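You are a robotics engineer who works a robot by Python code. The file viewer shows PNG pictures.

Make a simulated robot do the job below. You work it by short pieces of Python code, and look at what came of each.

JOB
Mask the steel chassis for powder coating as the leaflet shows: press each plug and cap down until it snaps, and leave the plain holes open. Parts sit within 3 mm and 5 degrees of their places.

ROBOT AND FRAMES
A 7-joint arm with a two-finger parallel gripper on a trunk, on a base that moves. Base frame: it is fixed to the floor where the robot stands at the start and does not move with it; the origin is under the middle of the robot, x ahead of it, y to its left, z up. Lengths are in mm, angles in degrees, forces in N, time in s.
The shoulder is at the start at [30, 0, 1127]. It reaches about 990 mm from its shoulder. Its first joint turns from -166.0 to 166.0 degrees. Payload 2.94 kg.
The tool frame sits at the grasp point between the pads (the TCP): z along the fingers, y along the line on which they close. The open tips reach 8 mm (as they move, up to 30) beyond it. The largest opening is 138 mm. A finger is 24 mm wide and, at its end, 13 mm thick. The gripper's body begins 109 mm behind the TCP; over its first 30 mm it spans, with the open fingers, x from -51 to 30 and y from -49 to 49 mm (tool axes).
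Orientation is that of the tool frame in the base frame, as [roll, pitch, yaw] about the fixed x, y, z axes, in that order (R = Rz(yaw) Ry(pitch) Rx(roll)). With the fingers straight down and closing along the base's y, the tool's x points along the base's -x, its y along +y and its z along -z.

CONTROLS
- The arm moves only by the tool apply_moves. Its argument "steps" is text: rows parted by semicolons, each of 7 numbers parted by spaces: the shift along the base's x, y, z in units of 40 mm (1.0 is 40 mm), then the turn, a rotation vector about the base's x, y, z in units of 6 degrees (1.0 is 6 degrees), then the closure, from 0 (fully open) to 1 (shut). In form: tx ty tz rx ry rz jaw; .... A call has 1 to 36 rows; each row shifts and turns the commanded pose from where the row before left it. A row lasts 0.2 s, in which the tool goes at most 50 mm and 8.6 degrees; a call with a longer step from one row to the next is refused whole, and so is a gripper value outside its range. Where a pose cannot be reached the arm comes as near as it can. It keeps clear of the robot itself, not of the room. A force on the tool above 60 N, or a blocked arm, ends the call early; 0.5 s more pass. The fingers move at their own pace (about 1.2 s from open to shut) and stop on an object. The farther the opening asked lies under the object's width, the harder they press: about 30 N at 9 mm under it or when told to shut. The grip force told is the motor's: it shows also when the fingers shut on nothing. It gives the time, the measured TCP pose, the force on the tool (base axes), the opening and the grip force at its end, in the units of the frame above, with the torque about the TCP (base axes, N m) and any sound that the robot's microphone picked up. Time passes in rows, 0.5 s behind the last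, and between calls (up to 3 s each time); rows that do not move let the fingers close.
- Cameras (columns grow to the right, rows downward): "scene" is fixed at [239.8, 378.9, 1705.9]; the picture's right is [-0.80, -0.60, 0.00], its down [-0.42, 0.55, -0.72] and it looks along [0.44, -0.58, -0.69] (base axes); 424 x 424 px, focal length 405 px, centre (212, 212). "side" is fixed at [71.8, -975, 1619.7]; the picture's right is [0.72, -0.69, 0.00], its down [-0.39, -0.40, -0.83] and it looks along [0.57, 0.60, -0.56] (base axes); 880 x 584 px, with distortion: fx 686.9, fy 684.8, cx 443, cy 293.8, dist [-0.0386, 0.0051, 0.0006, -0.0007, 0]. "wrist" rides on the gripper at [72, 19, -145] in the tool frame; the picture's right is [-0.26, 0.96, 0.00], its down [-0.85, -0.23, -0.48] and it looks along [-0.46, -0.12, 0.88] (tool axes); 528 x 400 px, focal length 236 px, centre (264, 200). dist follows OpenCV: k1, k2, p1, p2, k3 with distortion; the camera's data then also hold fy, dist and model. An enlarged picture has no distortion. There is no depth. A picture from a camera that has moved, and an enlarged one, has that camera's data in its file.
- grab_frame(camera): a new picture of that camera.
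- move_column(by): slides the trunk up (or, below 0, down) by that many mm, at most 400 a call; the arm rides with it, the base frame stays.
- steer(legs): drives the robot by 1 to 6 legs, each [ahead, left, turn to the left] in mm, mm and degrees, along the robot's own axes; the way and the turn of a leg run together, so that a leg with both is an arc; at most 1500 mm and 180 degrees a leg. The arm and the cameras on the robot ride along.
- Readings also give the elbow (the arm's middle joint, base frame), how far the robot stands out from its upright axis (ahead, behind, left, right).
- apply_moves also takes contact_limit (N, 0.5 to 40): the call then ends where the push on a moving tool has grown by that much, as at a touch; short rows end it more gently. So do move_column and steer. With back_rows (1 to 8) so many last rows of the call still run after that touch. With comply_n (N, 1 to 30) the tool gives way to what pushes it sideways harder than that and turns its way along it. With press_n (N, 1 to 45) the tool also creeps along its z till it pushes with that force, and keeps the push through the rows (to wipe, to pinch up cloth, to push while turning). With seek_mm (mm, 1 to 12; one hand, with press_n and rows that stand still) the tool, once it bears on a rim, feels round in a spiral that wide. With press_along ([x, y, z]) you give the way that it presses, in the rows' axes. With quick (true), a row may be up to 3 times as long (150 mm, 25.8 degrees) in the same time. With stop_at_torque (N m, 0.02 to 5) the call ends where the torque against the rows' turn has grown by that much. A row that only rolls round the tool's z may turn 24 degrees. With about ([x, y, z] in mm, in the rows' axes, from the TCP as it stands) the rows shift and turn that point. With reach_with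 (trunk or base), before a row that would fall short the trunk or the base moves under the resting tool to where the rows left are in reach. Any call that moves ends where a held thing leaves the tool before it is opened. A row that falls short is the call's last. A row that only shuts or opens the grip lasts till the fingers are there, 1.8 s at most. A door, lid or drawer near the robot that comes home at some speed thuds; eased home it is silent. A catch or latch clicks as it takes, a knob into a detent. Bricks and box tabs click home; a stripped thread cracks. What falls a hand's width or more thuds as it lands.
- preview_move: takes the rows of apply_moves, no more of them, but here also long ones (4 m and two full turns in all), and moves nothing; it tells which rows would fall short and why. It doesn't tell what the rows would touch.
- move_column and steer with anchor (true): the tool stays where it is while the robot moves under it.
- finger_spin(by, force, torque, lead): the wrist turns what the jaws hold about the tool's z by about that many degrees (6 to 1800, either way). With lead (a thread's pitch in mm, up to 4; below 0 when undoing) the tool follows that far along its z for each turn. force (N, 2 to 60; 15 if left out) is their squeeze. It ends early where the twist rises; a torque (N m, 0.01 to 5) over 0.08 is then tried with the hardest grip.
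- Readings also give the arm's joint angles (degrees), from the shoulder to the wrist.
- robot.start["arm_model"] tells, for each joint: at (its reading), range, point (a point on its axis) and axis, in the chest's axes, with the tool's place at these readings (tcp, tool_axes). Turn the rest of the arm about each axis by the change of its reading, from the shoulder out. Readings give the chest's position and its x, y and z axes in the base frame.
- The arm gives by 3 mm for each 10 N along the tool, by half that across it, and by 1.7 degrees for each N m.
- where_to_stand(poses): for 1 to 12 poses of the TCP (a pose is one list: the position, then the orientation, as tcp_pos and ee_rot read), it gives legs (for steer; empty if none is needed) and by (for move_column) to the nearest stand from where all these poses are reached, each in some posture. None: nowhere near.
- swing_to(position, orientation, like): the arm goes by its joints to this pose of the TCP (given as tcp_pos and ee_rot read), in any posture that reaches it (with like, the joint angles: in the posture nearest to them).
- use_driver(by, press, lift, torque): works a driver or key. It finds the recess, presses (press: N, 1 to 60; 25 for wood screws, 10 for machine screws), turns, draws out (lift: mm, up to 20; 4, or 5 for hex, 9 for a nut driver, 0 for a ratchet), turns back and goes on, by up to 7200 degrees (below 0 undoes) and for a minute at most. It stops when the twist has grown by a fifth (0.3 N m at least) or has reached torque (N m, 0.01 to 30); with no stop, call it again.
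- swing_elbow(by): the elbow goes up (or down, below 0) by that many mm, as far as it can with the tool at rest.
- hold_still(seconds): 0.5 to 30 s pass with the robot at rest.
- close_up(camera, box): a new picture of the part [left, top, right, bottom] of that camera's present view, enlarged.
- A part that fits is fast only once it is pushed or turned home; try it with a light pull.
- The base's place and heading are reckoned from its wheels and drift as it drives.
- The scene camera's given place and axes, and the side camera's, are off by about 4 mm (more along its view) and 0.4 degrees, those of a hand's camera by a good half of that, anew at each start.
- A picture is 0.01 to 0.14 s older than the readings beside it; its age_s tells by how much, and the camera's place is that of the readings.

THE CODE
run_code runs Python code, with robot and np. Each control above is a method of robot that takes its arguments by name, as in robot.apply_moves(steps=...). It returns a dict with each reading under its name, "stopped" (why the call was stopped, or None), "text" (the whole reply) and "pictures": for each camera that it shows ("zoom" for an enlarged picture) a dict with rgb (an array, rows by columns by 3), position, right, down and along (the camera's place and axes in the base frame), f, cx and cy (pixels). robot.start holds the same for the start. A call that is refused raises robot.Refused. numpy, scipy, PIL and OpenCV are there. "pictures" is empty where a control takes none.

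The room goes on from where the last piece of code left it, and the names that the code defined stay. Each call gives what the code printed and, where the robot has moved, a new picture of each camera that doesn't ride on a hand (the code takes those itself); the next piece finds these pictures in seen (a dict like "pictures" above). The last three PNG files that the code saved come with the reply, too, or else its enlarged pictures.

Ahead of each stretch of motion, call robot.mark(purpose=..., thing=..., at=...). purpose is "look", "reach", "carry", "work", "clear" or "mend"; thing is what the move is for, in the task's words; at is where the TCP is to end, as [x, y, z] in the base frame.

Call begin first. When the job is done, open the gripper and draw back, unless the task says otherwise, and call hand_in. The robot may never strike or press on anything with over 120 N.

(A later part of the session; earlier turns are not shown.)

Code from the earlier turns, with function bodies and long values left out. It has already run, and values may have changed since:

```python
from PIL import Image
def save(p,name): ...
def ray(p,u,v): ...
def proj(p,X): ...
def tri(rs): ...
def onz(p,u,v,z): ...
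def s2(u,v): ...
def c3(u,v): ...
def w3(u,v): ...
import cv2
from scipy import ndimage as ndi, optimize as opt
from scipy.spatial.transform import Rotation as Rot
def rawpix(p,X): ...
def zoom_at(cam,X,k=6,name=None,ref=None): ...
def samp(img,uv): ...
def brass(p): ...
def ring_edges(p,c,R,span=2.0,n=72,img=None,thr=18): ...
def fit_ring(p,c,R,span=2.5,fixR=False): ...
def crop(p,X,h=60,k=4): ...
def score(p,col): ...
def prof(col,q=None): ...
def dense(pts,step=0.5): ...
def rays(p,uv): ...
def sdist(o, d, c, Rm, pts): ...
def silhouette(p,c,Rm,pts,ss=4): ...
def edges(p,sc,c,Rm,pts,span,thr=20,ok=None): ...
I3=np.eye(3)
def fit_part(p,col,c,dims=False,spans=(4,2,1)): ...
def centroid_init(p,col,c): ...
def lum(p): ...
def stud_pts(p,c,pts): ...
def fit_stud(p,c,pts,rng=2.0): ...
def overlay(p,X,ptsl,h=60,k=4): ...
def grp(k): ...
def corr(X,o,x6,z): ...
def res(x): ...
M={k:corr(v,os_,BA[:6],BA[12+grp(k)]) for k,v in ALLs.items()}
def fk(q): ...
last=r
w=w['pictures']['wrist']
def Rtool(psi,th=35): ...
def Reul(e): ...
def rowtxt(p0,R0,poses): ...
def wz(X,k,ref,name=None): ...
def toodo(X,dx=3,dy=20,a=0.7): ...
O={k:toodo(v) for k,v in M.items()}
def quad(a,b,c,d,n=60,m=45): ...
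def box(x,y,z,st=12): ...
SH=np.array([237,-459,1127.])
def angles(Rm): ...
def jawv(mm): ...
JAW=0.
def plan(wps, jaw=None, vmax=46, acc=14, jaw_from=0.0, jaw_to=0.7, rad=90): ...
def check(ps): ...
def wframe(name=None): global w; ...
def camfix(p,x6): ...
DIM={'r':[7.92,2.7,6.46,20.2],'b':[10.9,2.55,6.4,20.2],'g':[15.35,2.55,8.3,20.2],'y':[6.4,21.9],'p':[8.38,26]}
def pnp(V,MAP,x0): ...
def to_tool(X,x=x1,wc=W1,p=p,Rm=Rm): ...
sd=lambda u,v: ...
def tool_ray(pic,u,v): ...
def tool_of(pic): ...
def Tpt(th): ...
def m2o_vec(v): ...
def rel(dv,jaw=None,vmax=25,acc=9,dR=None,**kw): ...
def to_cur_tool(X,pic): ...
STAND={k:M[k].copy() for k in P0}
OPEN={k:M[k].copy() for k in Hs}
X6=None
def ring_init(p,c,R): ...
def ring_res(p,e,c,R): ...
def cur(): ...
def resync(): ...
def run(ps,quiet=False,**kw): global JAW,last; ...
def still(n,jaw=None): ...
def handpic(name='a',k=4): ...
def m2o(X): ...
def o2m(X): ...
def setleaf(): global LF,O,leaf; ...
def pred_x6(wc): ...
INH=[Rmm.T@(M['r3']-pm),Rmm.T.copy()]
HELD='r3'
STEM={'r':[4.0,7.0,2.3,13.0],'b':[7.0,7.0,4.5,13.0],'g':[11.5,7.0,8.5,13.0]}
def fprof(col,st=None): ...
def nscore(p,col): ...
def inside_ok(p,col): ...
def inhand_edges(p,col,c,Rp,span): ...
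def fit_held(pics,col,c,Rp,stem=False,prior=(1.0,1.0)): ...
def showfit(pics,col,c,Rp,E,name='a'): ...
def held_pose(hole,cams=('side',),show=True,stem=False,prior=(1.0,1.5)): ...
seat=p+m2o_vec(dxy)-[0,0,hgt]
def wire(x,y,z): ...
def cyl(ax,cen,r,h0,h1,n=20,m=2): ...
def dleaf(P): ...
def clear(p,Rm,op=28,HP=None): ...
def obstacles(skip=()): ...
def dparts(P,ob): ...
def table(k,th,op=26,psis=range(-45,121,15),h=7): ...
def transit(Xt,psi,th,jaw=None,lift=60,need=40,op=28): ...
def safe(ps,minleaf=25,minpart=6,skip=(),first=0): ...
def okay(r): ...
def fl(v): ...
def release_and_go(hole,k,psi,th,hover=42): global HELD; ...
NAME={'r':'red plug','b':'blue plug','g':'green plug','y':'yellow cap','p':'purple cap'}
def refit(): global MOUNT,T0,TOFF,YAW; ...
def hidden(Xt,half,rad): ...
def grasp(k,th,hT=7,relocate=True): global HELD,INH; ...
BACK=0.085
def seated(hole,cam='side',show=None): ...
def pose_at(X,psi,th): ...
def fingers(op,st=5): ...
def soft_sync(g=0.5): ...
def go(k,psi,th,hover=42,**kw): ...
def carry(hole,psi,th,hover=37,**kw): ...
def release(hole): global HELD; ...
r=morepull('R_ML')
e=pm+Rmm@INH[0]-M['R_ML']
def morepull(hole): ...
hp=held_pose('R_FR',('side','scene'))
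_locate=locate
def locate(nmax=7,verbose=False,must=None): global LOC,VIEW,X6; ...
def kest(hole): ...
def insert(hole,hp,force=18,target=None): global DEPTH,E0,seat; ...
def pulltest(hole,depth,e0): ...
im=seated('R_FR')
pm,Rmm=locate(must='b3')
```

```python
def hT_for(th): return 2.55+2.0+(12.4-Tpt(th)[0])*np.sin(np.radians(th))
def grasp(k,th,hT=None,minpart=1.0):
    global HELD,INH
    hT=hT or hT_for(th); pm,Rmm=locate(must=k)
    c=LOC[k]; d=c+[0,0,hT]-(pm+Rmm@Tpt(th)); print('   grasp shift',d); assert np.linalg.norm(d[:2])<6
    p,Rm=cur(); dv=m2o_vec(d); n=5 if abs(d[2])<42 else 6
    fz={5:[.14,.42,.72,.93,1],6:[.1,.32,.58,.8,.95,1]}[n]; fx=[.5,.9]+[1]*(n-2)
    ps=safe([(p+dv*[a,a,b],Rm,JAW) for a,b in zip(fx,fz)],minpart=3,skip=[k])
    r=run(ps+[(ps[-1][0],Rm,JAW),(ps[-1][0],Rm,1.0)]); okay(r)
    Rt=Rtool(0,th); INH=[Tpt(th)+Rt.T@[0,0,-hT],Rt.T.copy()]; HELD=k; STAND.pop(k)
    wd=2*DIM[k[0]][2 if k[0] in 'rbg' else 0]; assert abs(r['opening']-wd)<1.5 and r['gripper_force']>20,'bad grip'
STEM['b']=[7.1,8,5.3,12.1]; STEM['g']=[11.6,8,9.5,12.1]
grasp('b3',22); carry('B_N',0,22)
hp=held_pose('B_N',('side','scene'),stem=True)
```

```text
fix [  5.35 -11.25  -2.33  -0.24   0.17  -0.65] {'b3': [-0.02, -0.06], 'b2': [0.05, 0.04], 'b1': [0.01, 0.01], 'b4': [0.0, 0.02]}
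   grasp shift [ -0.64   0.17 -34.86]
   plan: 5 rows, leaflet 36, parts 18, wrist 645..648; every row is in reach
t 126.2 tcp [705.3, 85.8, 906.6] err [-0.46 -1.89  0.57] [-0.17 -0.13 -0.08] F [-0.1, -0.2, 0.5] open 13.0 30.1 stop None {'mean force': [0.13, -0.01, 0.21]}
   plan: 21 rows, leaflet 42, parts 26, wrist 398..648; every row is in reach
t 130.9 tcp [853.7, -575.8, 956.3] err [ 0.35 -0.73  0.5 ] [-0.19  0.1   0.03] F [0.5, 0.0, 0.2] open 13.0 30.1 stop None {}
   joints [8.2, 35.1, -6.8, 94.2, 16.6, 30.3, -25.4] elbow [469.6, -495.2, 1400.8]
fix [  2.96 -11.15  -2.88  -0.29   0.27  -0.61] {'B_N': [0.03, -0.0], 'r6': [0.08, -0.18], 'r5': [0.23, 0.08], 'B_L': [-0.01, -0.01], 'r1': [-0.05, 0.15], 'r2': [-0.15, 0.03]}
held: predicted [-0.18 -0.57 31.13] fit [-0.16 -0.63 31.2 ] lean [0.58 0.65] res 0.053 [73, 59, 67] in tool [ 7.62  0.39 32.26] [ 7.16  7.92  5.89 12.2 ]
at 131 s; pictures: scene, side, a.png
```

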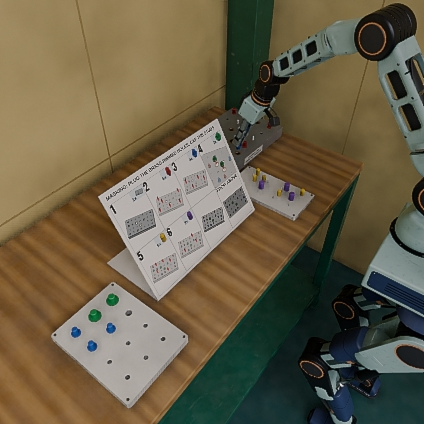

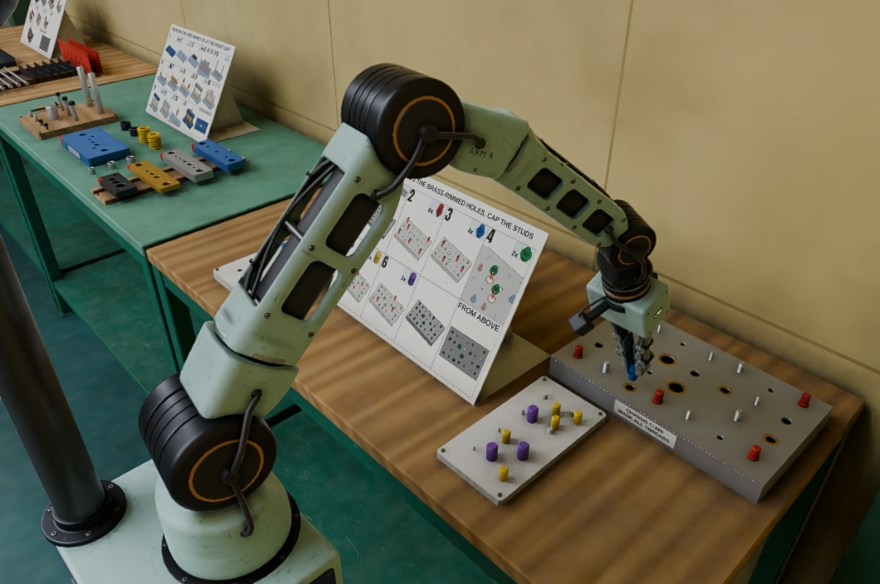

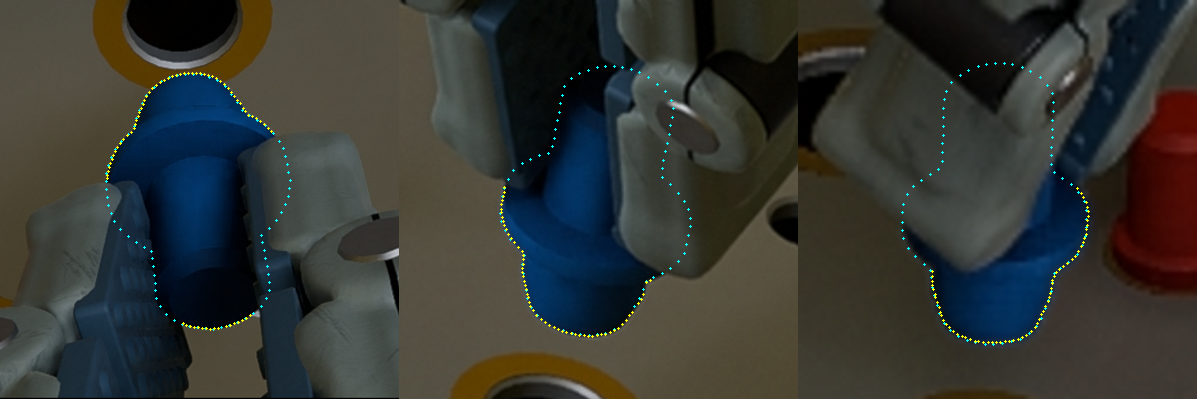

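```python
insert('B_N',hp,22)
release('B_N'); go('b2',30,25); Image.fromarray(seated('B_N')).save('b.png')
grasp('b2',25); carry('B_L',20,25)
hp=held_pose('B_L',('side',))
```

```text
t 133.4 tcp [854.0, -574.7, 924.6] err [ 1.54  0.06 12.47] [-0.18 -0.9  -0.08] F [-1.8, 1.5, 22.0] open 13.0 30.2 stop None {'mean force': [-1.7, 1.13, 22.09], 'heard': 'snap'}
fix [  3.19 -11.56  -1.06  -0.2    0.38  -0.59] {'r6': [0.13, -0.12], 'B_L': [-0.03, 0.07], 'r2': [-0.16, 0.24], 'B_R': [0.05, -0.07]}
   pressed: base at [-0.01 -0.2   0.17]
t 134.7 tcp [854.4, -574.7, 924.7] err [ 0.84  0.06 -1.7 ] [-0.28  0.   -0.21] F [2.3, -1.3, -1.5] open 13.0 30.1 stop None {'mean force': [2.16, -1.28, -1.16]}
t 135.4 tcp [854.4, -574.7, 924.8] err [ 0.84  0.06 -2.47] [-0.19 -0.   -0.07] F [2.6, -1.3, -2.6] open 13.0 29.8 stop None {'mean force': [2.24, -1.67, -2.97]}
fix [  2.4  -11.93  -2.26  -0.16   0.48  -0.51] {'r3': [-0.86, 0.45], 'r6': [0.33, -0.12], 'B_L': [0.06, 0.01], 'r1': [-0.32, 0.09], 'r2': [0.14, -0.29], 'B_R': [0.02, -0.04]}
   pulled to 1.3: base at [-0.11 -0.34  0.41] k 1.63 (est 1.81)
t 136.2 tcp [851.3, -574.5, 927.8] err [-2.26  0.26  0.53] [-0.19 -0.   -0.07] F [-0.2, -0.4, 0.8] open 26.8 0.0 stop None {'mean force': [0.89, -0.48, -0.81]}
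   plan: 22 rows, leaflet 42, parts 7, wrist 395..659; every row is in reach
t 141.1 tcp [705.2, 141.6, 939.9] err [-0.7   0.82 -1.2 ] [-0.02  0.22  0.14] F [-1.1, -0.5, -0.5] open 26.8 0.1 stop None {}
   seated B_N sideways -0.05 height 0.27 lean -0.0 160 0.035
fix [  4.48 -10.5   -2.31  -0.24   0.08  -0.61] {'b2': [0.07, -0.01], 'b1': [-0.03, 0.03], 'g2': [-0.0, -0.03]}
   grasp shift [  0.62  -1.33 -34.32]
   plan: 5 rows, leaflet 78, parts 19, wrist 656..659; every row is in reach
t 143.1 tcp [707.5, 138.4, 905.8] err [ 1.44 -1.31 -0.45] [-0.02  0.22  0.14] F [0.0, 0.0, 0.9] open 13.1 30.1 stop None {'mean force': [0.11, 0.23, -0.02]}
   plan: 24 rows, leaflet 41, parts 23, wrist 415..658; every row is in reach
t 148.4 tcp [967.8, -478.4, 955.3] err [ 0.27  0.23 -0.39] [0.17 0.06 0.08] F [-0.2, 0.5, 0.0] open 13.1 29.9 stop None {}
   joints [6.1, 50.6, 0.1, 66.4, 16.1, 41.4, -35.6] elbow [536.4, -490.4, 1330.8]
fix [  3.48 -11.5   -3.53  -0.28   0.29  -0.52] {'B_L': [0.01, 0.01], 'G_F': [-0.01, -0.01]}
held: predicted [ 0.78  0.3  29.24] fit [ 0.78  0.26 27.93] lean [-0.29  1.35] res 0.075 [51, 62] in tool [ 9.01  0.41 33.55] []
at 148 s; pictures: scene, side, b.png, a.png
```

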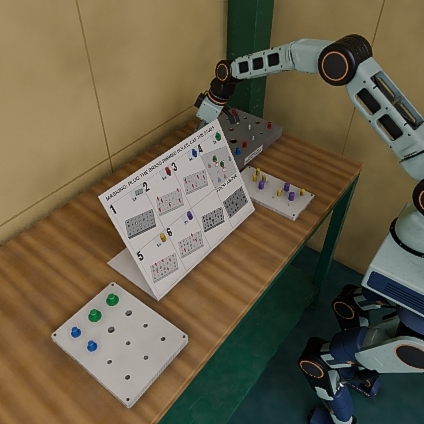

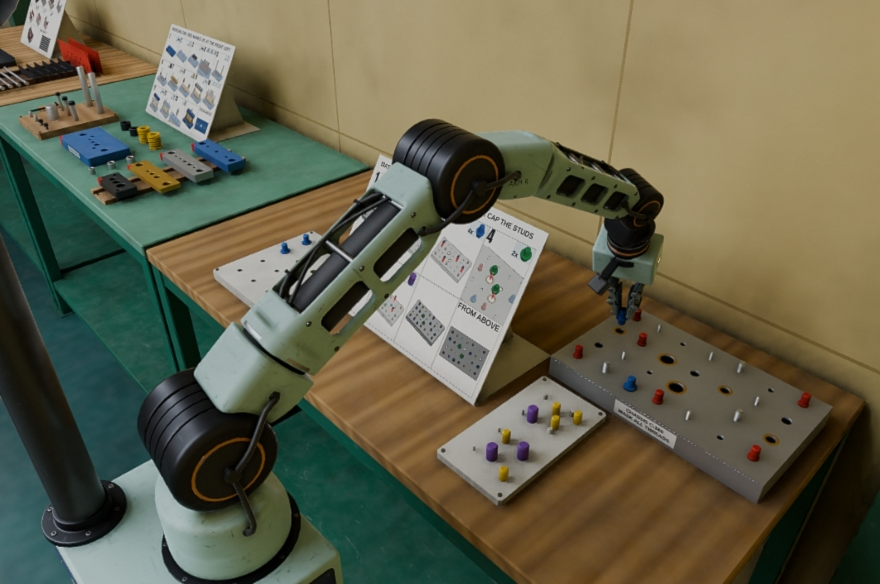

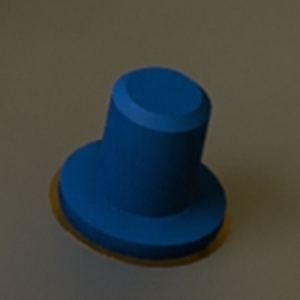

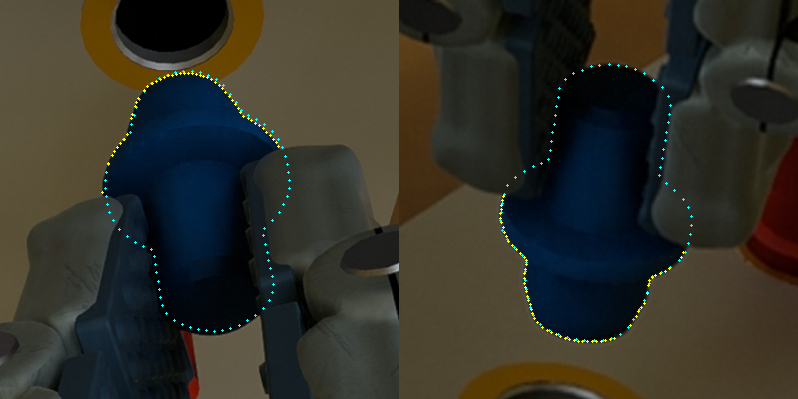

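```python
insert('B_L',hp,21)
release('B_L'); go('b1',40,31); Image.fromarray(seated('B_L')).save('b.png')
grasp('b1',31); carry('B_R',-10,31)
hp=held_pose('B_R',('side','scene'))
```

```text
t 150.9 tcp [968.2, -479.9, 926.1] err [ 2.61 -0.65 13.97] [ 0.26 -0.97 -0.04] F [0.3, 0.0, 19.7] open 12.7 30.2 stop None {'mean force': [-0.63, 0.26, 19.59], 'heard': 'snap'}
fix [  2.66 -12.06  -2.87  -0.27   0.24  -0.62] {}
   pressed: base at [ 1.65  0.96 -3.82]
t 152.2 tcp [968.7, -479.8, 926.4] err [ 1.85 -1.   -2.32] [ 0.07 -0.19  0.  ] F [3.3, -0.1, -2.8] open 12.7 30.0 stop None {'mean force': [3.22, -0.51, -2.57]}
fix [  2.31 -11.8   -2.56  -0.29   0.21  -0.61] {'G_F': [0.0, -0.0]}
   pulled to 0.9: base at [ 0.93  0.02 -1.51] k 1.34 (est 1.41)
Traceback (most recent call last):
  File "code43", line 2, in <module>
    insert('B_L',hp,21)
    ~~~~~~^^^^^^^^^^^^^
  File "code40", line 22, in insert
    pulltest(hole,depth,e[2])
    ~~~~~~~~^^^^^^^^^^^^^^^^^
  File "code40", line 30, in pulltest
    assert e[2]-e0<(0.7 if good and len(VIEW)>1 else 2.2) and not r.get('heard'),'came up'
           ^^^^^^^^^^^^^^^^^^^^^^^^^^^^^^^^^^^^^^^^^^^^^^^^^^^^^^^^^^^^^^^^^^^^^
AssertionError: came up
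at 152 s; pictures: scene, side, 540_zoom.png, 543_zoom.png, 544_zoom.png
```

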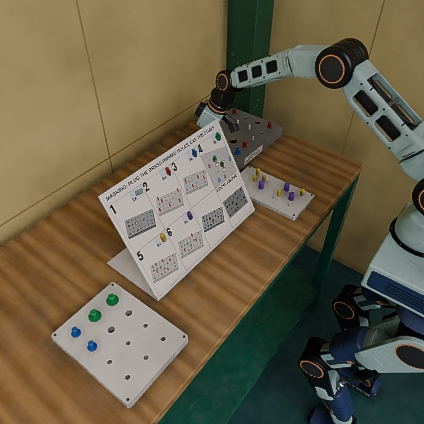

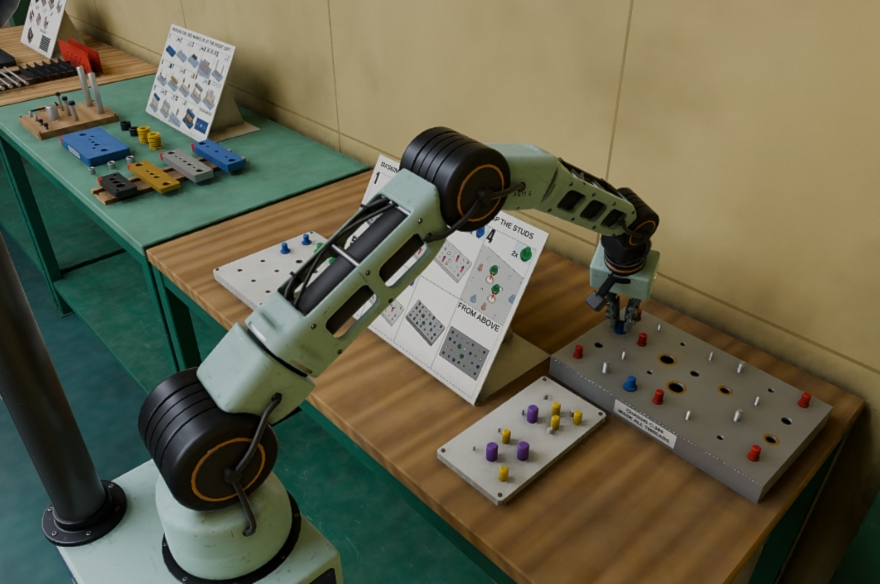

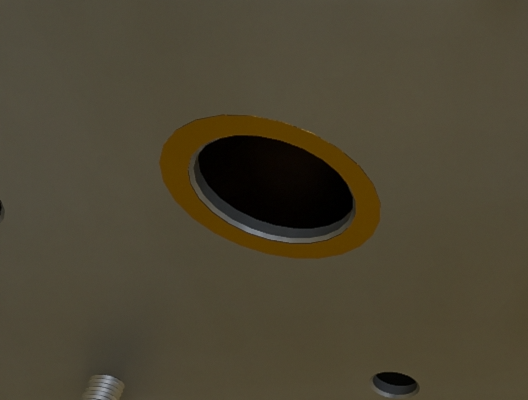

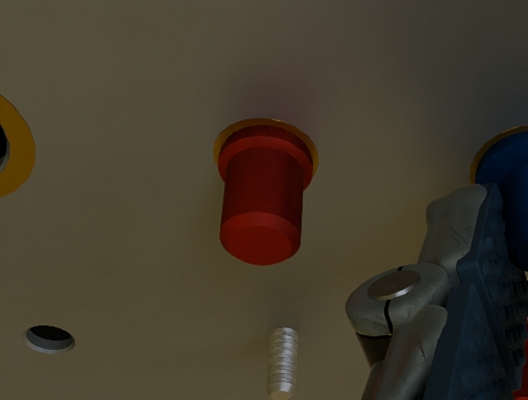

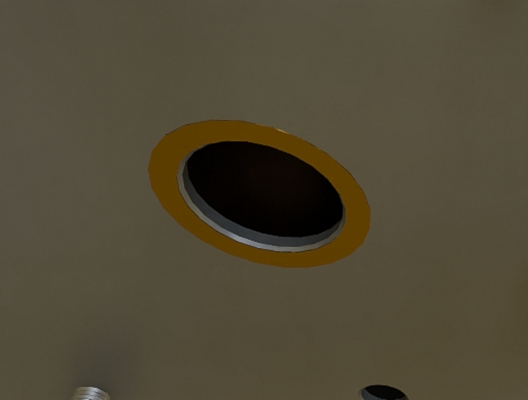

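```python
def fit_part(p,col,c,dims=False,spans=(4,2,1)):
    sc=nscore(p,col)+60; c=np.array(c,float); q=np.array(DIM[col],float); ok=inside_only(p,col)
    for sp in spans:
        e=edges(p,sc,c,I3,prof(col,q),sp,thr=12,ok=ok)
        if len(e)<20: return None
        o,d=rays(p,e)
        if dims and sp<3:
            s=opt.least_squares(lambda x:sdist(o,d,c+np.r_[x[:2],0],I3,prof(col,x[2:])),np.r_[0,0,q],loss='cauchy',f_scale=0.15*sp); q=s.x[2:]
        else:
            s=opt.least_squares(lambda x:sdist(o,d,c+np.r_[x,0],I3,prof(col,q)),[0,0],loss='cauchy',f_scale=0.15*sp)
        c[:2]+=s.x[:2]
    return c,q,e,float(np.median(np.abs(s.fun)))
def cmask(p,col):
    a=ndi.gaussian_filter(np.asarray(p['rgb'],float),(0.8,0.8,0)); R,G,Bl=a[...,0],a[...,1],a[...,2]
    return {'r':(R>2.2*G+4),'b':(Bl>2.6*R+4),'g':(G>2.0*R+3)&(G>1.3*Bl),'y':(R>2.5*Bl+5)&(G>0.55*R),'p':(Bl>1.4*G+3)&(R>1.15*G)}[col]
def inside_only(p,col):
    m=cmask(p,col).astype(float); return lambda e,n: samp(m,(e-3*n)[None])[0]>0.5
def centroid_init(p,col,c):
    m=cmask(p,col).astype(np.float32); q,n=silhouette(p,c,I3,prof(col)); sc=p['f']/((c-p['position'])@p['along']); g=int(6*sc); pad=int(2*sc)
    o=np.floor(q.min(0)).astype(int)-pad; sz=np.ceil(q.max(0)).astype(int)+pad-o; T=np.zeros((sz[1],sz[0]),np.uint8); cv2.fillPoly(T,[np.round(q-o-.5).astype(np.int32)],1)
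    ring=cv2.dilate(T,np.ones((2*pad-1,2*pad-1),np.uint8))-T; T=T.astype(np.float32)-0.7*ring.astype(np.float32)
    B_=400; mp=np.pad(m,B_); sub=mp[o[1]-g+B_:o[1]+sz[1]+g+B_,o[0]-g+B_:o[0]+sz[0]+g+B_]
    r=cv2.matchTemplate(sub,T,cv2.TM_CCORR); j=np.unravel_index(np.argmax(r),r.shape); mid=np.array([0,0,10.])
    return onz(p,*(proj(p,c+mid)+[j[1]-g,j[0]-g]),c[2]+10)-mid
def fit_held(pics,col,c,Rp,stem=False,prior=(0.6,1.0)):
    c0,R0=c.copy(),Rp.copy(); n=len(pics); x=np.r_[np.zeros(5+2*n),STEM[col] if stem else []]
    def pose(x):
        Q=Rot.from_rotvec(np.radians([x[3],x[4],0])).as_matrix(); return c0+x[:3]+(I3-Q)@[0,0,12],Q@R0
    sig=[0.05]+[0.3]*(n-1)
    off=lambda x,i:np.array(pics[i]['right'])*x[5+2*i]+np.array(pics[i]['down'])*x[6+2*i]
    for sp in (2.0,1.2,.8):
        c,Rp=pose(x); E=[inhand_edges(p,col,c+off(x,i),Rp,sp) for i,p in enumerate(pics)]; RS=[(i,*rays(p,e)) for i,(p,e) in enumerate(zip(pics,E)) if len(e)>8]
        def data(x): c,Rp=pose(x); return [sdist(o,d,c+off(x,i),Rp,fprof(col,x[5+2*n:] if stem else None)) for i,o,d in RS]
        fs=0.2*sp; rob=lambda a:np.sign(a)*fs*np.sqrt(np.log1p((a/fs)**2))
        f=lambda x:np.concatenate([rob(a)/0.3 for a in data(x)]+[x[:3]/(prior[0]*np.array([1,1,1.4])),x[3:5]/prior[1],x[5:5+2*n]/np.repeat(sig,2)])
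        s=opt.least_squares(f,x); x=s.x
        if stem: STEM[col]=list(x[5+2*n:])
    return (*pose(x),E,x,float(np.median(np.abs(np.concatenate(data(x))))))
held_pose.__defaults__=(('side',),True,False,(0.6,1.0))
pm,Rmm=locate(verbose=True); print(pm+Rmm@INH[0]-M['B_L']); z=handpic(); zoom_at('side',M['B_L'],6,'b')
```

```text
r5 [ 0.19 -0.11  0.  ] 75 0.042 True
   G_F [-0.03 -0.04  0.  ] 72 0.069 True
fix [  2.3  -12.02  -2.81  -0.33   0.2   -0.51] {'r5': [0.09, 0.02], 'G_F': [-0.01, -0.01]}
[ 0.89 -0.07 -1.76]
at 152 s; pictures: a.png, b.png
```

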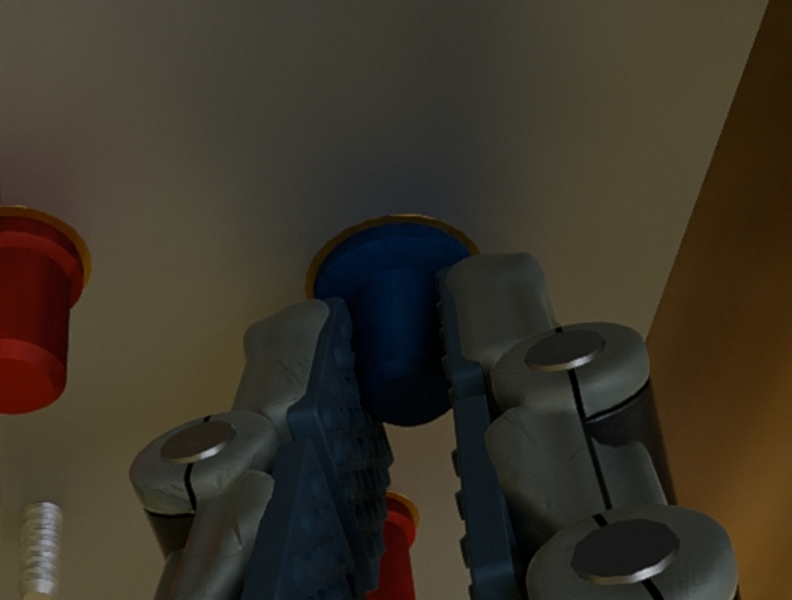

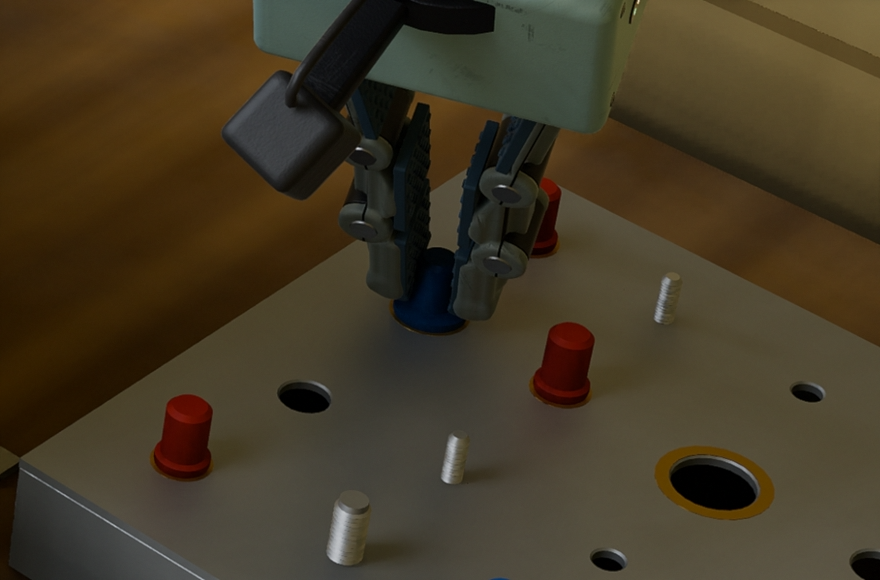

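```python
def pulltest(hole,depth,e0):
    p,Rm=cur(); fw=Rot.from_euler('z',angles(Rm)[0],degrees=True).apply([1,0,0]); k=kest(hole); good=len(VIEW)>1; z0=last['tcp_pos'][2]
    F=last['mean force'][2]; zero=float(np.clip(0.5*(-depth+F/k)-(0.4*e0 if good else 0),-1.0,1.0)); pull=zero+2.2
    r=run([(seat+[0,0,h]+fw*BACK*min(h,0),Rm,1.0) for h in (-depth*.55,-depth*.18,pull-1,pull,pull,pull)]); okay(r)
    kk=(F-r['mean force'][2])/(depth+pull)
    if r['mean force'][2]>-1.2 and not r.get('heard'): r=morepull(hole)
    pm,Rmm=locate(); e=pm+Rmm@INH[0]-M[hole]; print('   pulled to %.1f: base at'%pull,e,'k %.2f (est %.2f)'%(kk,k))
    assert (e[2]-e0<0.8 if good and len(VIEW)>1 else r['tcp_pos'][2]-z0<2.5) and not r.get('heard'),'came up'
    assert r['mean force'][2]<-1.0,'pull too weak'
release('B_L'); go('b1',40,31); Image.fromarray(seated('B_L')).save('b.png')
grasp('b1',31); carry('B_R',-10,31)
hp=held_pose('B_R',('side','scene'))
```

```text
t 153.2 tcp [968.3, -479.1, 925.9] err [ 1.45 -0.3  -2.82] [ 0.02 -0.31  0.06] F [0.2, 0.3, -0.3] open 26.3 0.0 stop None {'mean force': [0.51, 0.17, -0.63]}
   plan: 25 rows, leaflet 42, parts 7, wrist 400..670; every row is in reach
t 158.7 tcp [705.1, 191.8, 940.3] err [ 0.27 -1.85 -0.47] [-0.26  0.17 -0.05] F [-0.1, -0.5, -0.8] open 26.3 0.1 stop None {}
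   seated B_L sideways 0.03 height 0.21 lean 0.2 160 0.047
fix [  3.87 -10.19  -2.46  -0.26   0.13  -0.56] {'b1': [0.01, -0.03], 'g1': [-0.02, 0.03], 'g2': [-0.03, -0.0]}
   grasp shift [  0.54  -0.71 -34.76]
   plan: 5 rows, leaflet 115, parts 22, wrist 667..669; every row is in reach
t 160.6 tcp [706.4, 192.3, 906.1] err [1.03 0.   0.17] [ 0.  -0.  -0.2] F [-0.2, 0.0, 0.2] open 13.1 29.8 stop None {'mean force': [0.13, 0.28, -0.16]}
   plan: 28 rows, leaflet 41, parts 24, wrist 400..669; every row is in reach
t 166.9 tcp [902.8, -783.5, 955.8] err [-0.82 -0.13  0.43] [-0.   0.  -0.1] F [-0.3, 1.0, 0.0] open 13.1 29.8 stop None {}
   joints [24.5, 48.5, -9.7, 73.3, 32.2, 32.5, -41.9] elbow [503.0, -583.1, 1342.4]
fix [  2.23 -13.29  -2.03  -0.14   0.23  -0.61] {'B_R': [0.01, 0.0], 'r2': [-0.06, -0.01], 'B_M': [-0.03, 0.03], 'G_N': [0.04, -0.02]}
held: predicted [-0.75 -0.11 30.54] fit [-1.51  0.02 29.97] lean [0.71 0.03] res 0.037 [84, 65, 42] in tool [10.95  0.44 32.35] [ 0.01 -0.02  0.26 -0.02  0.15 -0.23]
at 167 s; pictures: scene, side, b.png, a.png
```

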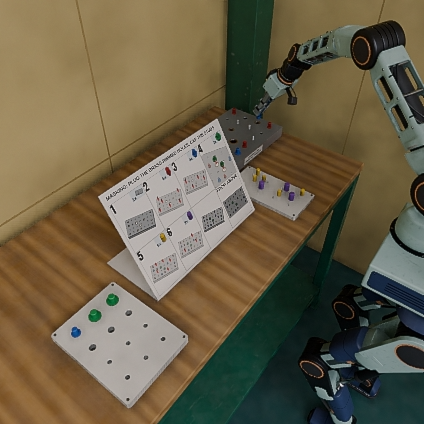

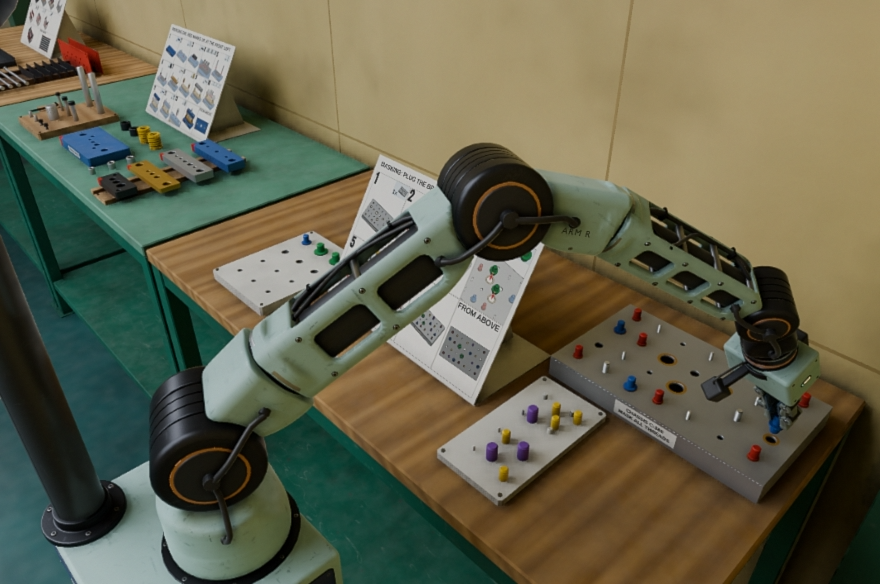

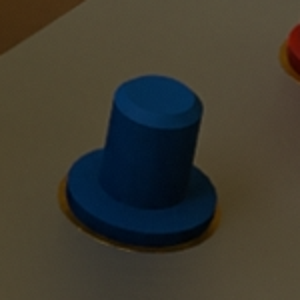

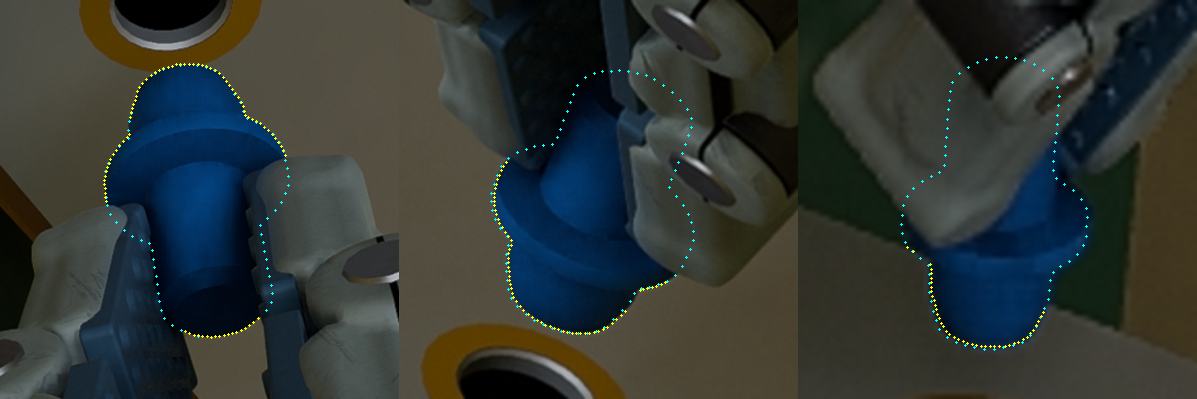

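```python
insert('B_R',hp,20)
release('B_R'); go('b4',45,37); Image.fromarray(seated('B_R')).save('b.png')
grasp('b4',37,hT=7.4); carry('B_M',0,37)
hp=held_pose('B_M',('side','scene'))
```

```text
t 169.4 tcp [905.3, -783.3, 925.8] err [ 1.8  -0.45 15.58] [-0.16 -0.89  0.1 ] F [-3.8, 3.0, 20.6] open 13.1 30.0 stop None {'mean force': [-4.41, 2.6, 20.36], 'heard': 'snap'}
fix [  3.18 -12.28  -2.36  -0.13   0.32  -0.66] {'r2': [-0.04, -0.0], 'B_M': [-0.01, 0.03], 'G_N': [0.02, -0.02]}
   pressed: base at [ 0.47 -0.1  -0.09]
t 170.7 tcp [906.8, -783.1, 925.6] err [ 2.02 -0.02 -1.94] [0.22 0.27 0.1 ] F [-2.3, 2.1, -4.1] open 13.1 29.5 stop None {'mean force': [-0.95, 1.84, -3.5]}
fix [  1.72 -13.6   -2.24  -0.13   0.33  -0.7 ] {'r2': [-0.03, 0.0], 'B_M': [-0.01, 0.03], 'G_N': [0.02, -0.03]}
   pulled to 2.0: base at [ 0.41 -0.09  0.15] k 1.38 (est 1.37)
t 172.2 tcp [906.9, -783.5, 926.0] err [ 2.12 -0.42 -1.54] [0.32 0.35 0.05] F [-0.3, 0.3, 0.7] open 27.0 0.0 stop None {'mean force': [-0.23, 0.31, -0.25]}
   plan: 28 rows, leaflet 42, parts 5, wrist 353..672; every row is in reach
t 178.2 tcp [758.3, 190.1, 943.0] err [-0.38 -1.25  2.71] [-0.21  0.21 -0.2 ] F [0.3, 0.6, 0.9] open 27.0 0.0 stop None {}
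   seated B_R sideways -0.11 height 0.55 lean 0.3 160 0.045
fix [  3.38 -11.16  -1.77  -0.26   0.08  -0.55] {'b4': [0.01, -0.02], 'g1': [-0.0, -0.01], 'g2': [-0.02, 0.02]}
   grasp shift [  0.8   -1.48 -37.53]
   plan: 5 rows, leaflet 77, parts 8, wrist 670..672; every row is in reach
t 180.0 tcp [759.5, 188.1, 903.8] err [ 0.15 -1.69 -0.05] [-0.25  0.03  0.18] F [0.8, -0.4, 0.7] open 12.9 29.6 stop None {'mean force': [0.17, 0.22, 0.03]}
   plan: 27 rows, leaflet 42, parts 12, wrist 369..671; every row is in reach
t 185.9 tcp [953.5, -684.9, 954.5] err [ 0.95 -0.17 -0.38] [0.08 0.3  0.46] F [1.2, -0.1, 0.1] open 12.9 29.5 stop None {}
   joints [20.5, 48.0, -4.0, 76.5, 39.0, 25.9, -53.1] elbow [509.8, -559.4, 1343.2]
fix [  2.49 -12.33  -2.26  -0.19   0.18  -0.65] {'B_M': [0.01, 0.0], 'G_N': [-0.01, 0.01], 'b1': [0.12, -0.08], 'G_F': [-0.06, -0.01], 'r4': [0.09, -0.04], 'r5': [0.16, 0.03], 'r1': [0.17, 0.16]}
held: predicted [-0.25 -0.28 30.89] fit [-0.62 -0.36 30.39] lean [0.79 0.44] res 0.039 [76, 69, 70] in tool [11.68  0.37 31.6 ] [ 0.   -0.01  0.14 -0.02 -0.04 -0.22]
at 186 s; pictures: scene, side, b.png, a.png
```

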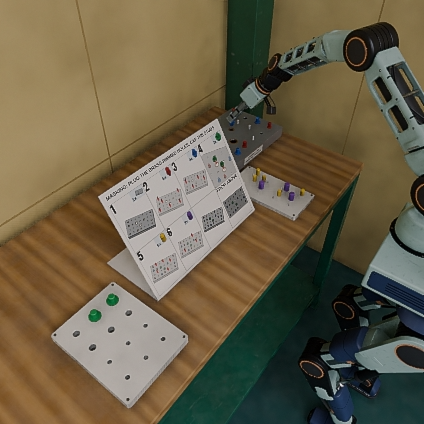

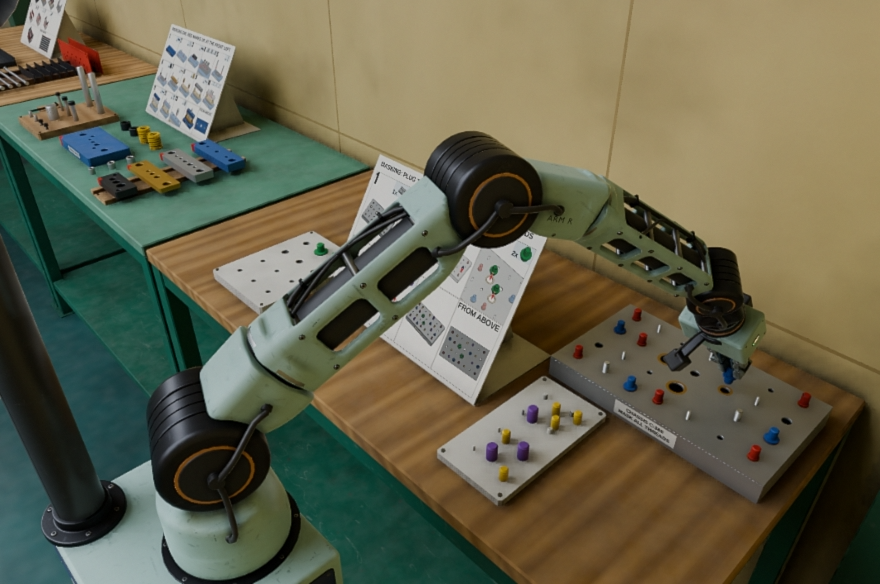

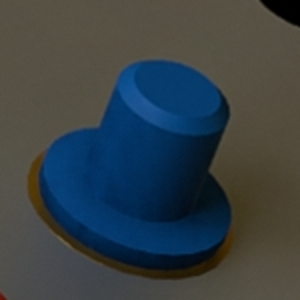

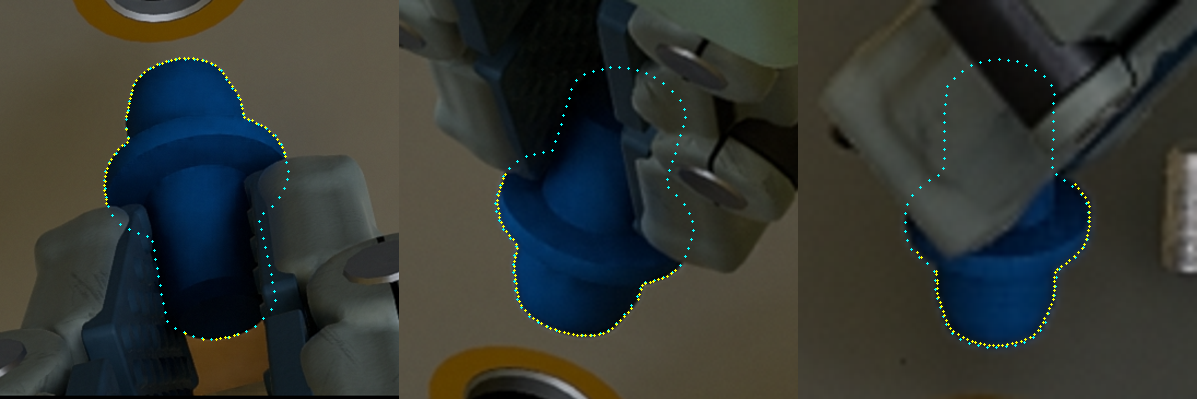

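```python
insert('B_M',hp,20)
release('B_M'); go('g2',-3,33); Image.fromarray(seated('B_M')).save('b.png')
STEM['g']=[11.66,7.95,10.3,12.2]
grasp('g2',33,hT=7.5); carry('G_N',0,33)
hp=held_pose('G_N',('side','scene'),stem=True)
```

```text
t 188.6 tcp [953.3, -685.0, 923.6] err [ 1.23 -0.69 14.81] [-0.  -1.1 -0.2] F [-2.6, 2.5, 21.4] open 12.9 29.8 stop None {'mean force': [-2.88, 2.62, 21.0], 'heard': 'snap'}
fix [  1.51 -12.17  -2.05  -0.17   0.    -0.57] {'b1': [0.03, -0.01], 'r4': [-0.29, 0.16], 'r5': [0.06, 0.03]}
   pressed: base at [ 0.26 -0.18  0.03]
t 189.9 tcp [952.4, -683.8, 924.7] err [-1.    0.51 -1.94] [ 0.08 -0.   -0.04] F [0.2, 0.0, -3.5] open 12.9 30.0 stop None {'mean force': [0.66, 0.05, -3.33]}
fix [  1.79 -12.58  -2.88  -0.14   0.18  -0.71] {'G_N': [-0.02, 0.0], 'G_F': [-0.01, 0.01], 'b1': [0.1, -0.07], 'r4': [0.01, 0.0], 'r5': [0.13, 0.04]}
   pulled to 2.2: base at [ 0.33 -0.13  0.22] k 1.36 (est 1.34)
t 190.7 tcp [953.6, -685.2, 927.8] err [ 0.2  -0.89  1.16] [ 0.08 -0.   -0.04] F [0.7, -0.3, -0.8] open 26.9 0.1 stop None {'mean force': [-0.06, 0.07, -1.25]}
   plan: 25 rows, leaflet 33, parts 7, wrist 341..670; every row is in reach
t 196.3 tcp [758.3, 88.1, 939.8] err [ 0.3  -0.67 -0.83] [ 0.09  0.2  -0.05] F [0.1, -0.8, 0.3] open 30.8 0.1 stop None {}
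   seated B_M sideways -0.10 height 0.57 lean 0.4 160 0.041
fix [  6.01 -12.35  -2.4   -0.16   0.2   -0.62] {'g2': [-0.04, 0.0], 'g1': [0.01, 0.01]}
   grasp shift [ -1.26  -0.15 -34.87]
   plan: 5 rows, leaflet 33, parts 12, wrist 668..670; every row is in reach
t 198.3 tcp [756.3, 87.8, 905.7] err [-0.31 -0.89  0.25] [0.09 0.1  0.05] F [-0.2, 0.5, 0.4] open 17.0 30.0 stop None {'mean force': [0.15, -0.08, 0.31]}
   plan: 24 rows, leaflet 33, parts 19, wrist 375..669; every row is in reach
t 203.6 tcp [903.1, -626.9, 954.9] err [-0.09 -0.42 -0.32] [ 0.08 -0.   -0.35] F [0.1, 0.6, 0.0] open 17.0 30.0 stop None {}
   joints [19.7, 39.5, 1.7, 90.8, 25.7, 19.9, -39.7] elbow [479.2, -543.3, 1386.7]
fix [  2.27 -13.04  -2.61  -0.18   0.31  -0.52] {'G_N': [0.03, 0.01], 'r3': [0.16, -0.01], 'b3': [-0.08, -0.06], 'G_F': [-0.04, -0.02], 'r5': [0.13, 0.07], 'b1': [0.11, 0.05], 'r2': [-0.18, 0.09]}
held: predicted [-0.23  0.4  30.66] fit [-0.17  0.41 29.59] lean [ 0.16 -0.04] res 0.029 [79, 64, 87] in tool [10.78  0.47 32.72] [ 0.   -0.01  0.12  0.07 -0.02 -0.17 11.58  8.56 10.32 12.34]
at 204 s; pictures: scene, side, b.png, a.png
```

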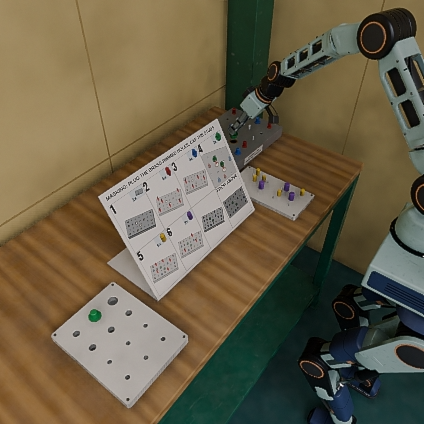

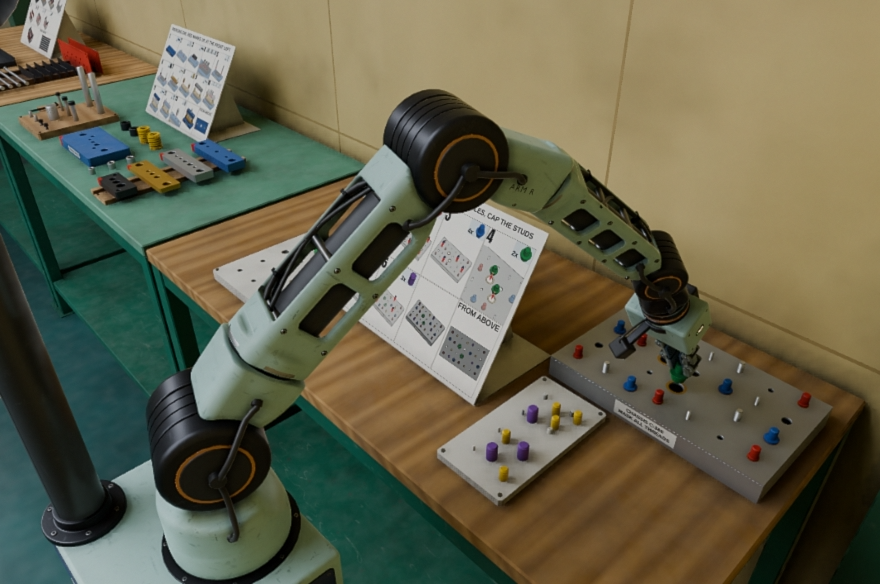

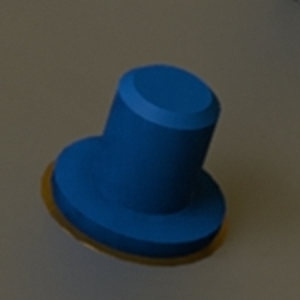

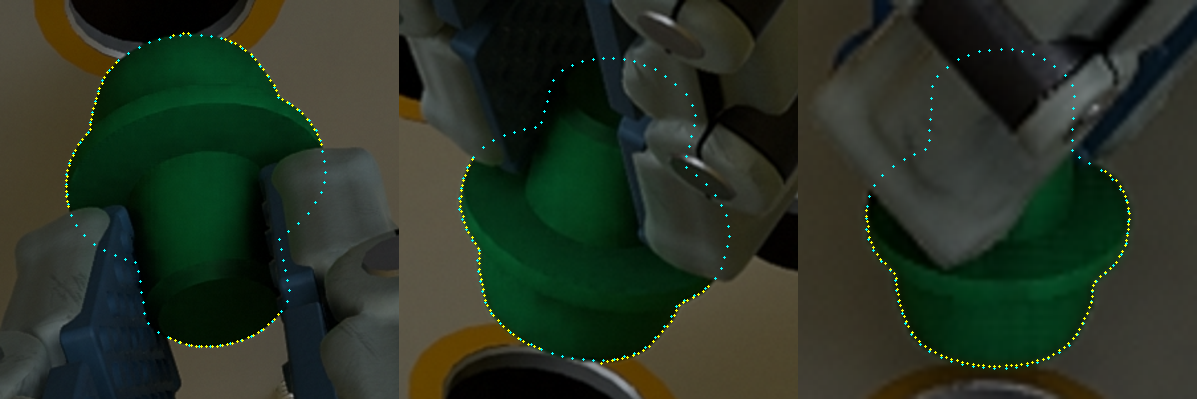

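```python
insert('G_N',hp,23)
release('G_N'); go('g1',25,31); Image.fromarray(seated('G_N')).save('b.png')
grasp('g1',31,hT=7.3); carry('G_F',0,31)
hp=held_pose('G_F',('side','scene'))
```

```text
t 206.1 tcp [903.1, -627.5, 924.3] err [ 1.05 -0.85 14.22] [-0.08 -1.1  -0.16] F [-3.7, 2.8, 23.3] open 17.0 29.9 stop None {'mean force': [-3.56, 2.55, 23.08], 'heard': 'snap'}
fix [  2.92 -12.02  -2.1   -0.09   0.34  -0.61] {'r3': [0.11, 0.02], 'b3': [-0.1, -0.01], 'G_F': [0.04, -0.04], 'r5': [0.29, 0.1], 'b1': [-0.12, 0.12], 'b2': [-0.16, -0.15], 'r1': [0.09, 0.11]}
   pressed: base at [ 0.26 -0.04  0.12]
t 207.4 tcp [902.6, -627.2, 925.7] err [-0.78 -0.55 -1.85] [ 0.08  0.2  -0.25] F [0.3, -0.5, -3.6] open 17.0 30.2 stop None {'mean force': [0.57, -0.28, -4.1]}
fix [  3.25 -12.33  -1.91  -0.14   0.15  -0.64] {'r3': [0.11, 0.0], 'b3': [-0.1, -0.02], 'G_F': [0.06, -0.03], 'r5': [0.39, 0.14], 'b1': [-0.17, 0.18], 'b2': [-0.08, -0.09], 'r1': [-0.14, 0.0]}
   pulled to 1.8: base at [ 0.13 -0.02  0.26] k 1.56 (est 1.54)
t 208.4 tcp [902.9, -627.2, 926.1] err [-0.48 -0.55 -1.45] [ 0.08  0.2  -0.25] F [0.3, -0.2, -0.4] open 30.3 0.0 stop None {'mean force': [-0.49, 0.06, -0.88]}
   plan: 24 rows, leaflet 40, parts 5, wrist 340..671; every row is in reach
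t 213.6 tcp [758.7, 140.5, 941.3] err [-0.23  0.33  0.53] [-0.01  0.44  0.1 ] F [0.2, -0.3, -0.3] open 30.3 0.1 stop None {}
   seated G_N sideways -0.05 height 0.55 lean 0.2 160 0.036
fix [  3.98 -11.6   -2.87  -0.26   0.23  -0.63] {}
Traceback (most recent call last):
  File "code48", line 4, in <module>
    grasp('g1',31,hT=7.3); carry('G_F',0,31)
    ~~~~~^^^^^^^^^^^^^^^^
  File "code41", line 6, in grasp
    c=LOC[k]; d=c+[0,0,hT]-(pm+Rmm@Tpt(th)); print('   grasp shift',d); assert np.linalg.norm(d[:2])<6
      ~~~^^^
KeyError: 'g1'
at 214 s; pictures: scene, side, b.png
```

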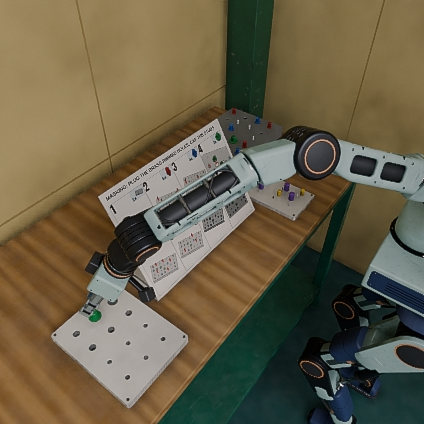

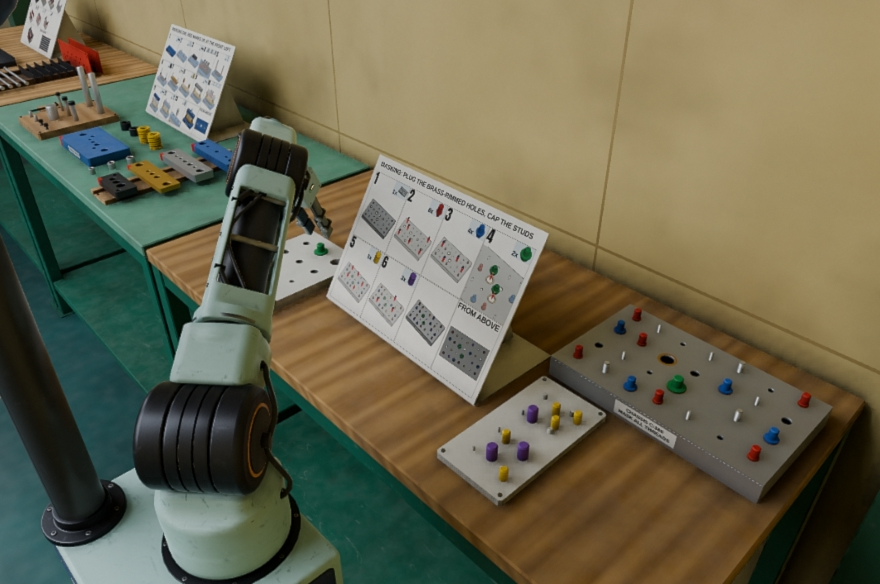

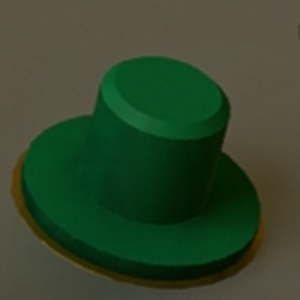

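```python
pm,Rmm=locate(verbose=True,must='g1')
x0=pred_x6(w); pf=camfix(wz(O['g1']+[0,0,10],5,w),x0); ci=centroid_init(pf,'g',M['g1']); o=fit_part(pf,'g',ci,False,(3,1.5,.8)); print(o[0]-M['g1'],o[3]); o2=fit_part(pf,'g',o[0],True,(1.5,.8)); print(o2[0]-M['g1'],o2[1],o2[3])
Image.fromarray(overlay(pf,o[0]+[0,0,8],[(o[2],(255,255,0)),(silhouette(pf,o[0],I3,prof('g'))[0],(255,0,255))],120,3)).save('a.png')
```

```text
g1 [-2.45 -1.64  0.  ] 80 0.141 False
fix [  3.98 -11.6   -2.87  -0.26   0.23  -0.63] {}
[-2.44 -1.64  0.  ] 0.14527738773509136
[-2.57 -1.71  0.  ] [15.16  2.68  8.23 19.89] 0.021133991967234263
at 214 s; pictures: a.png
```

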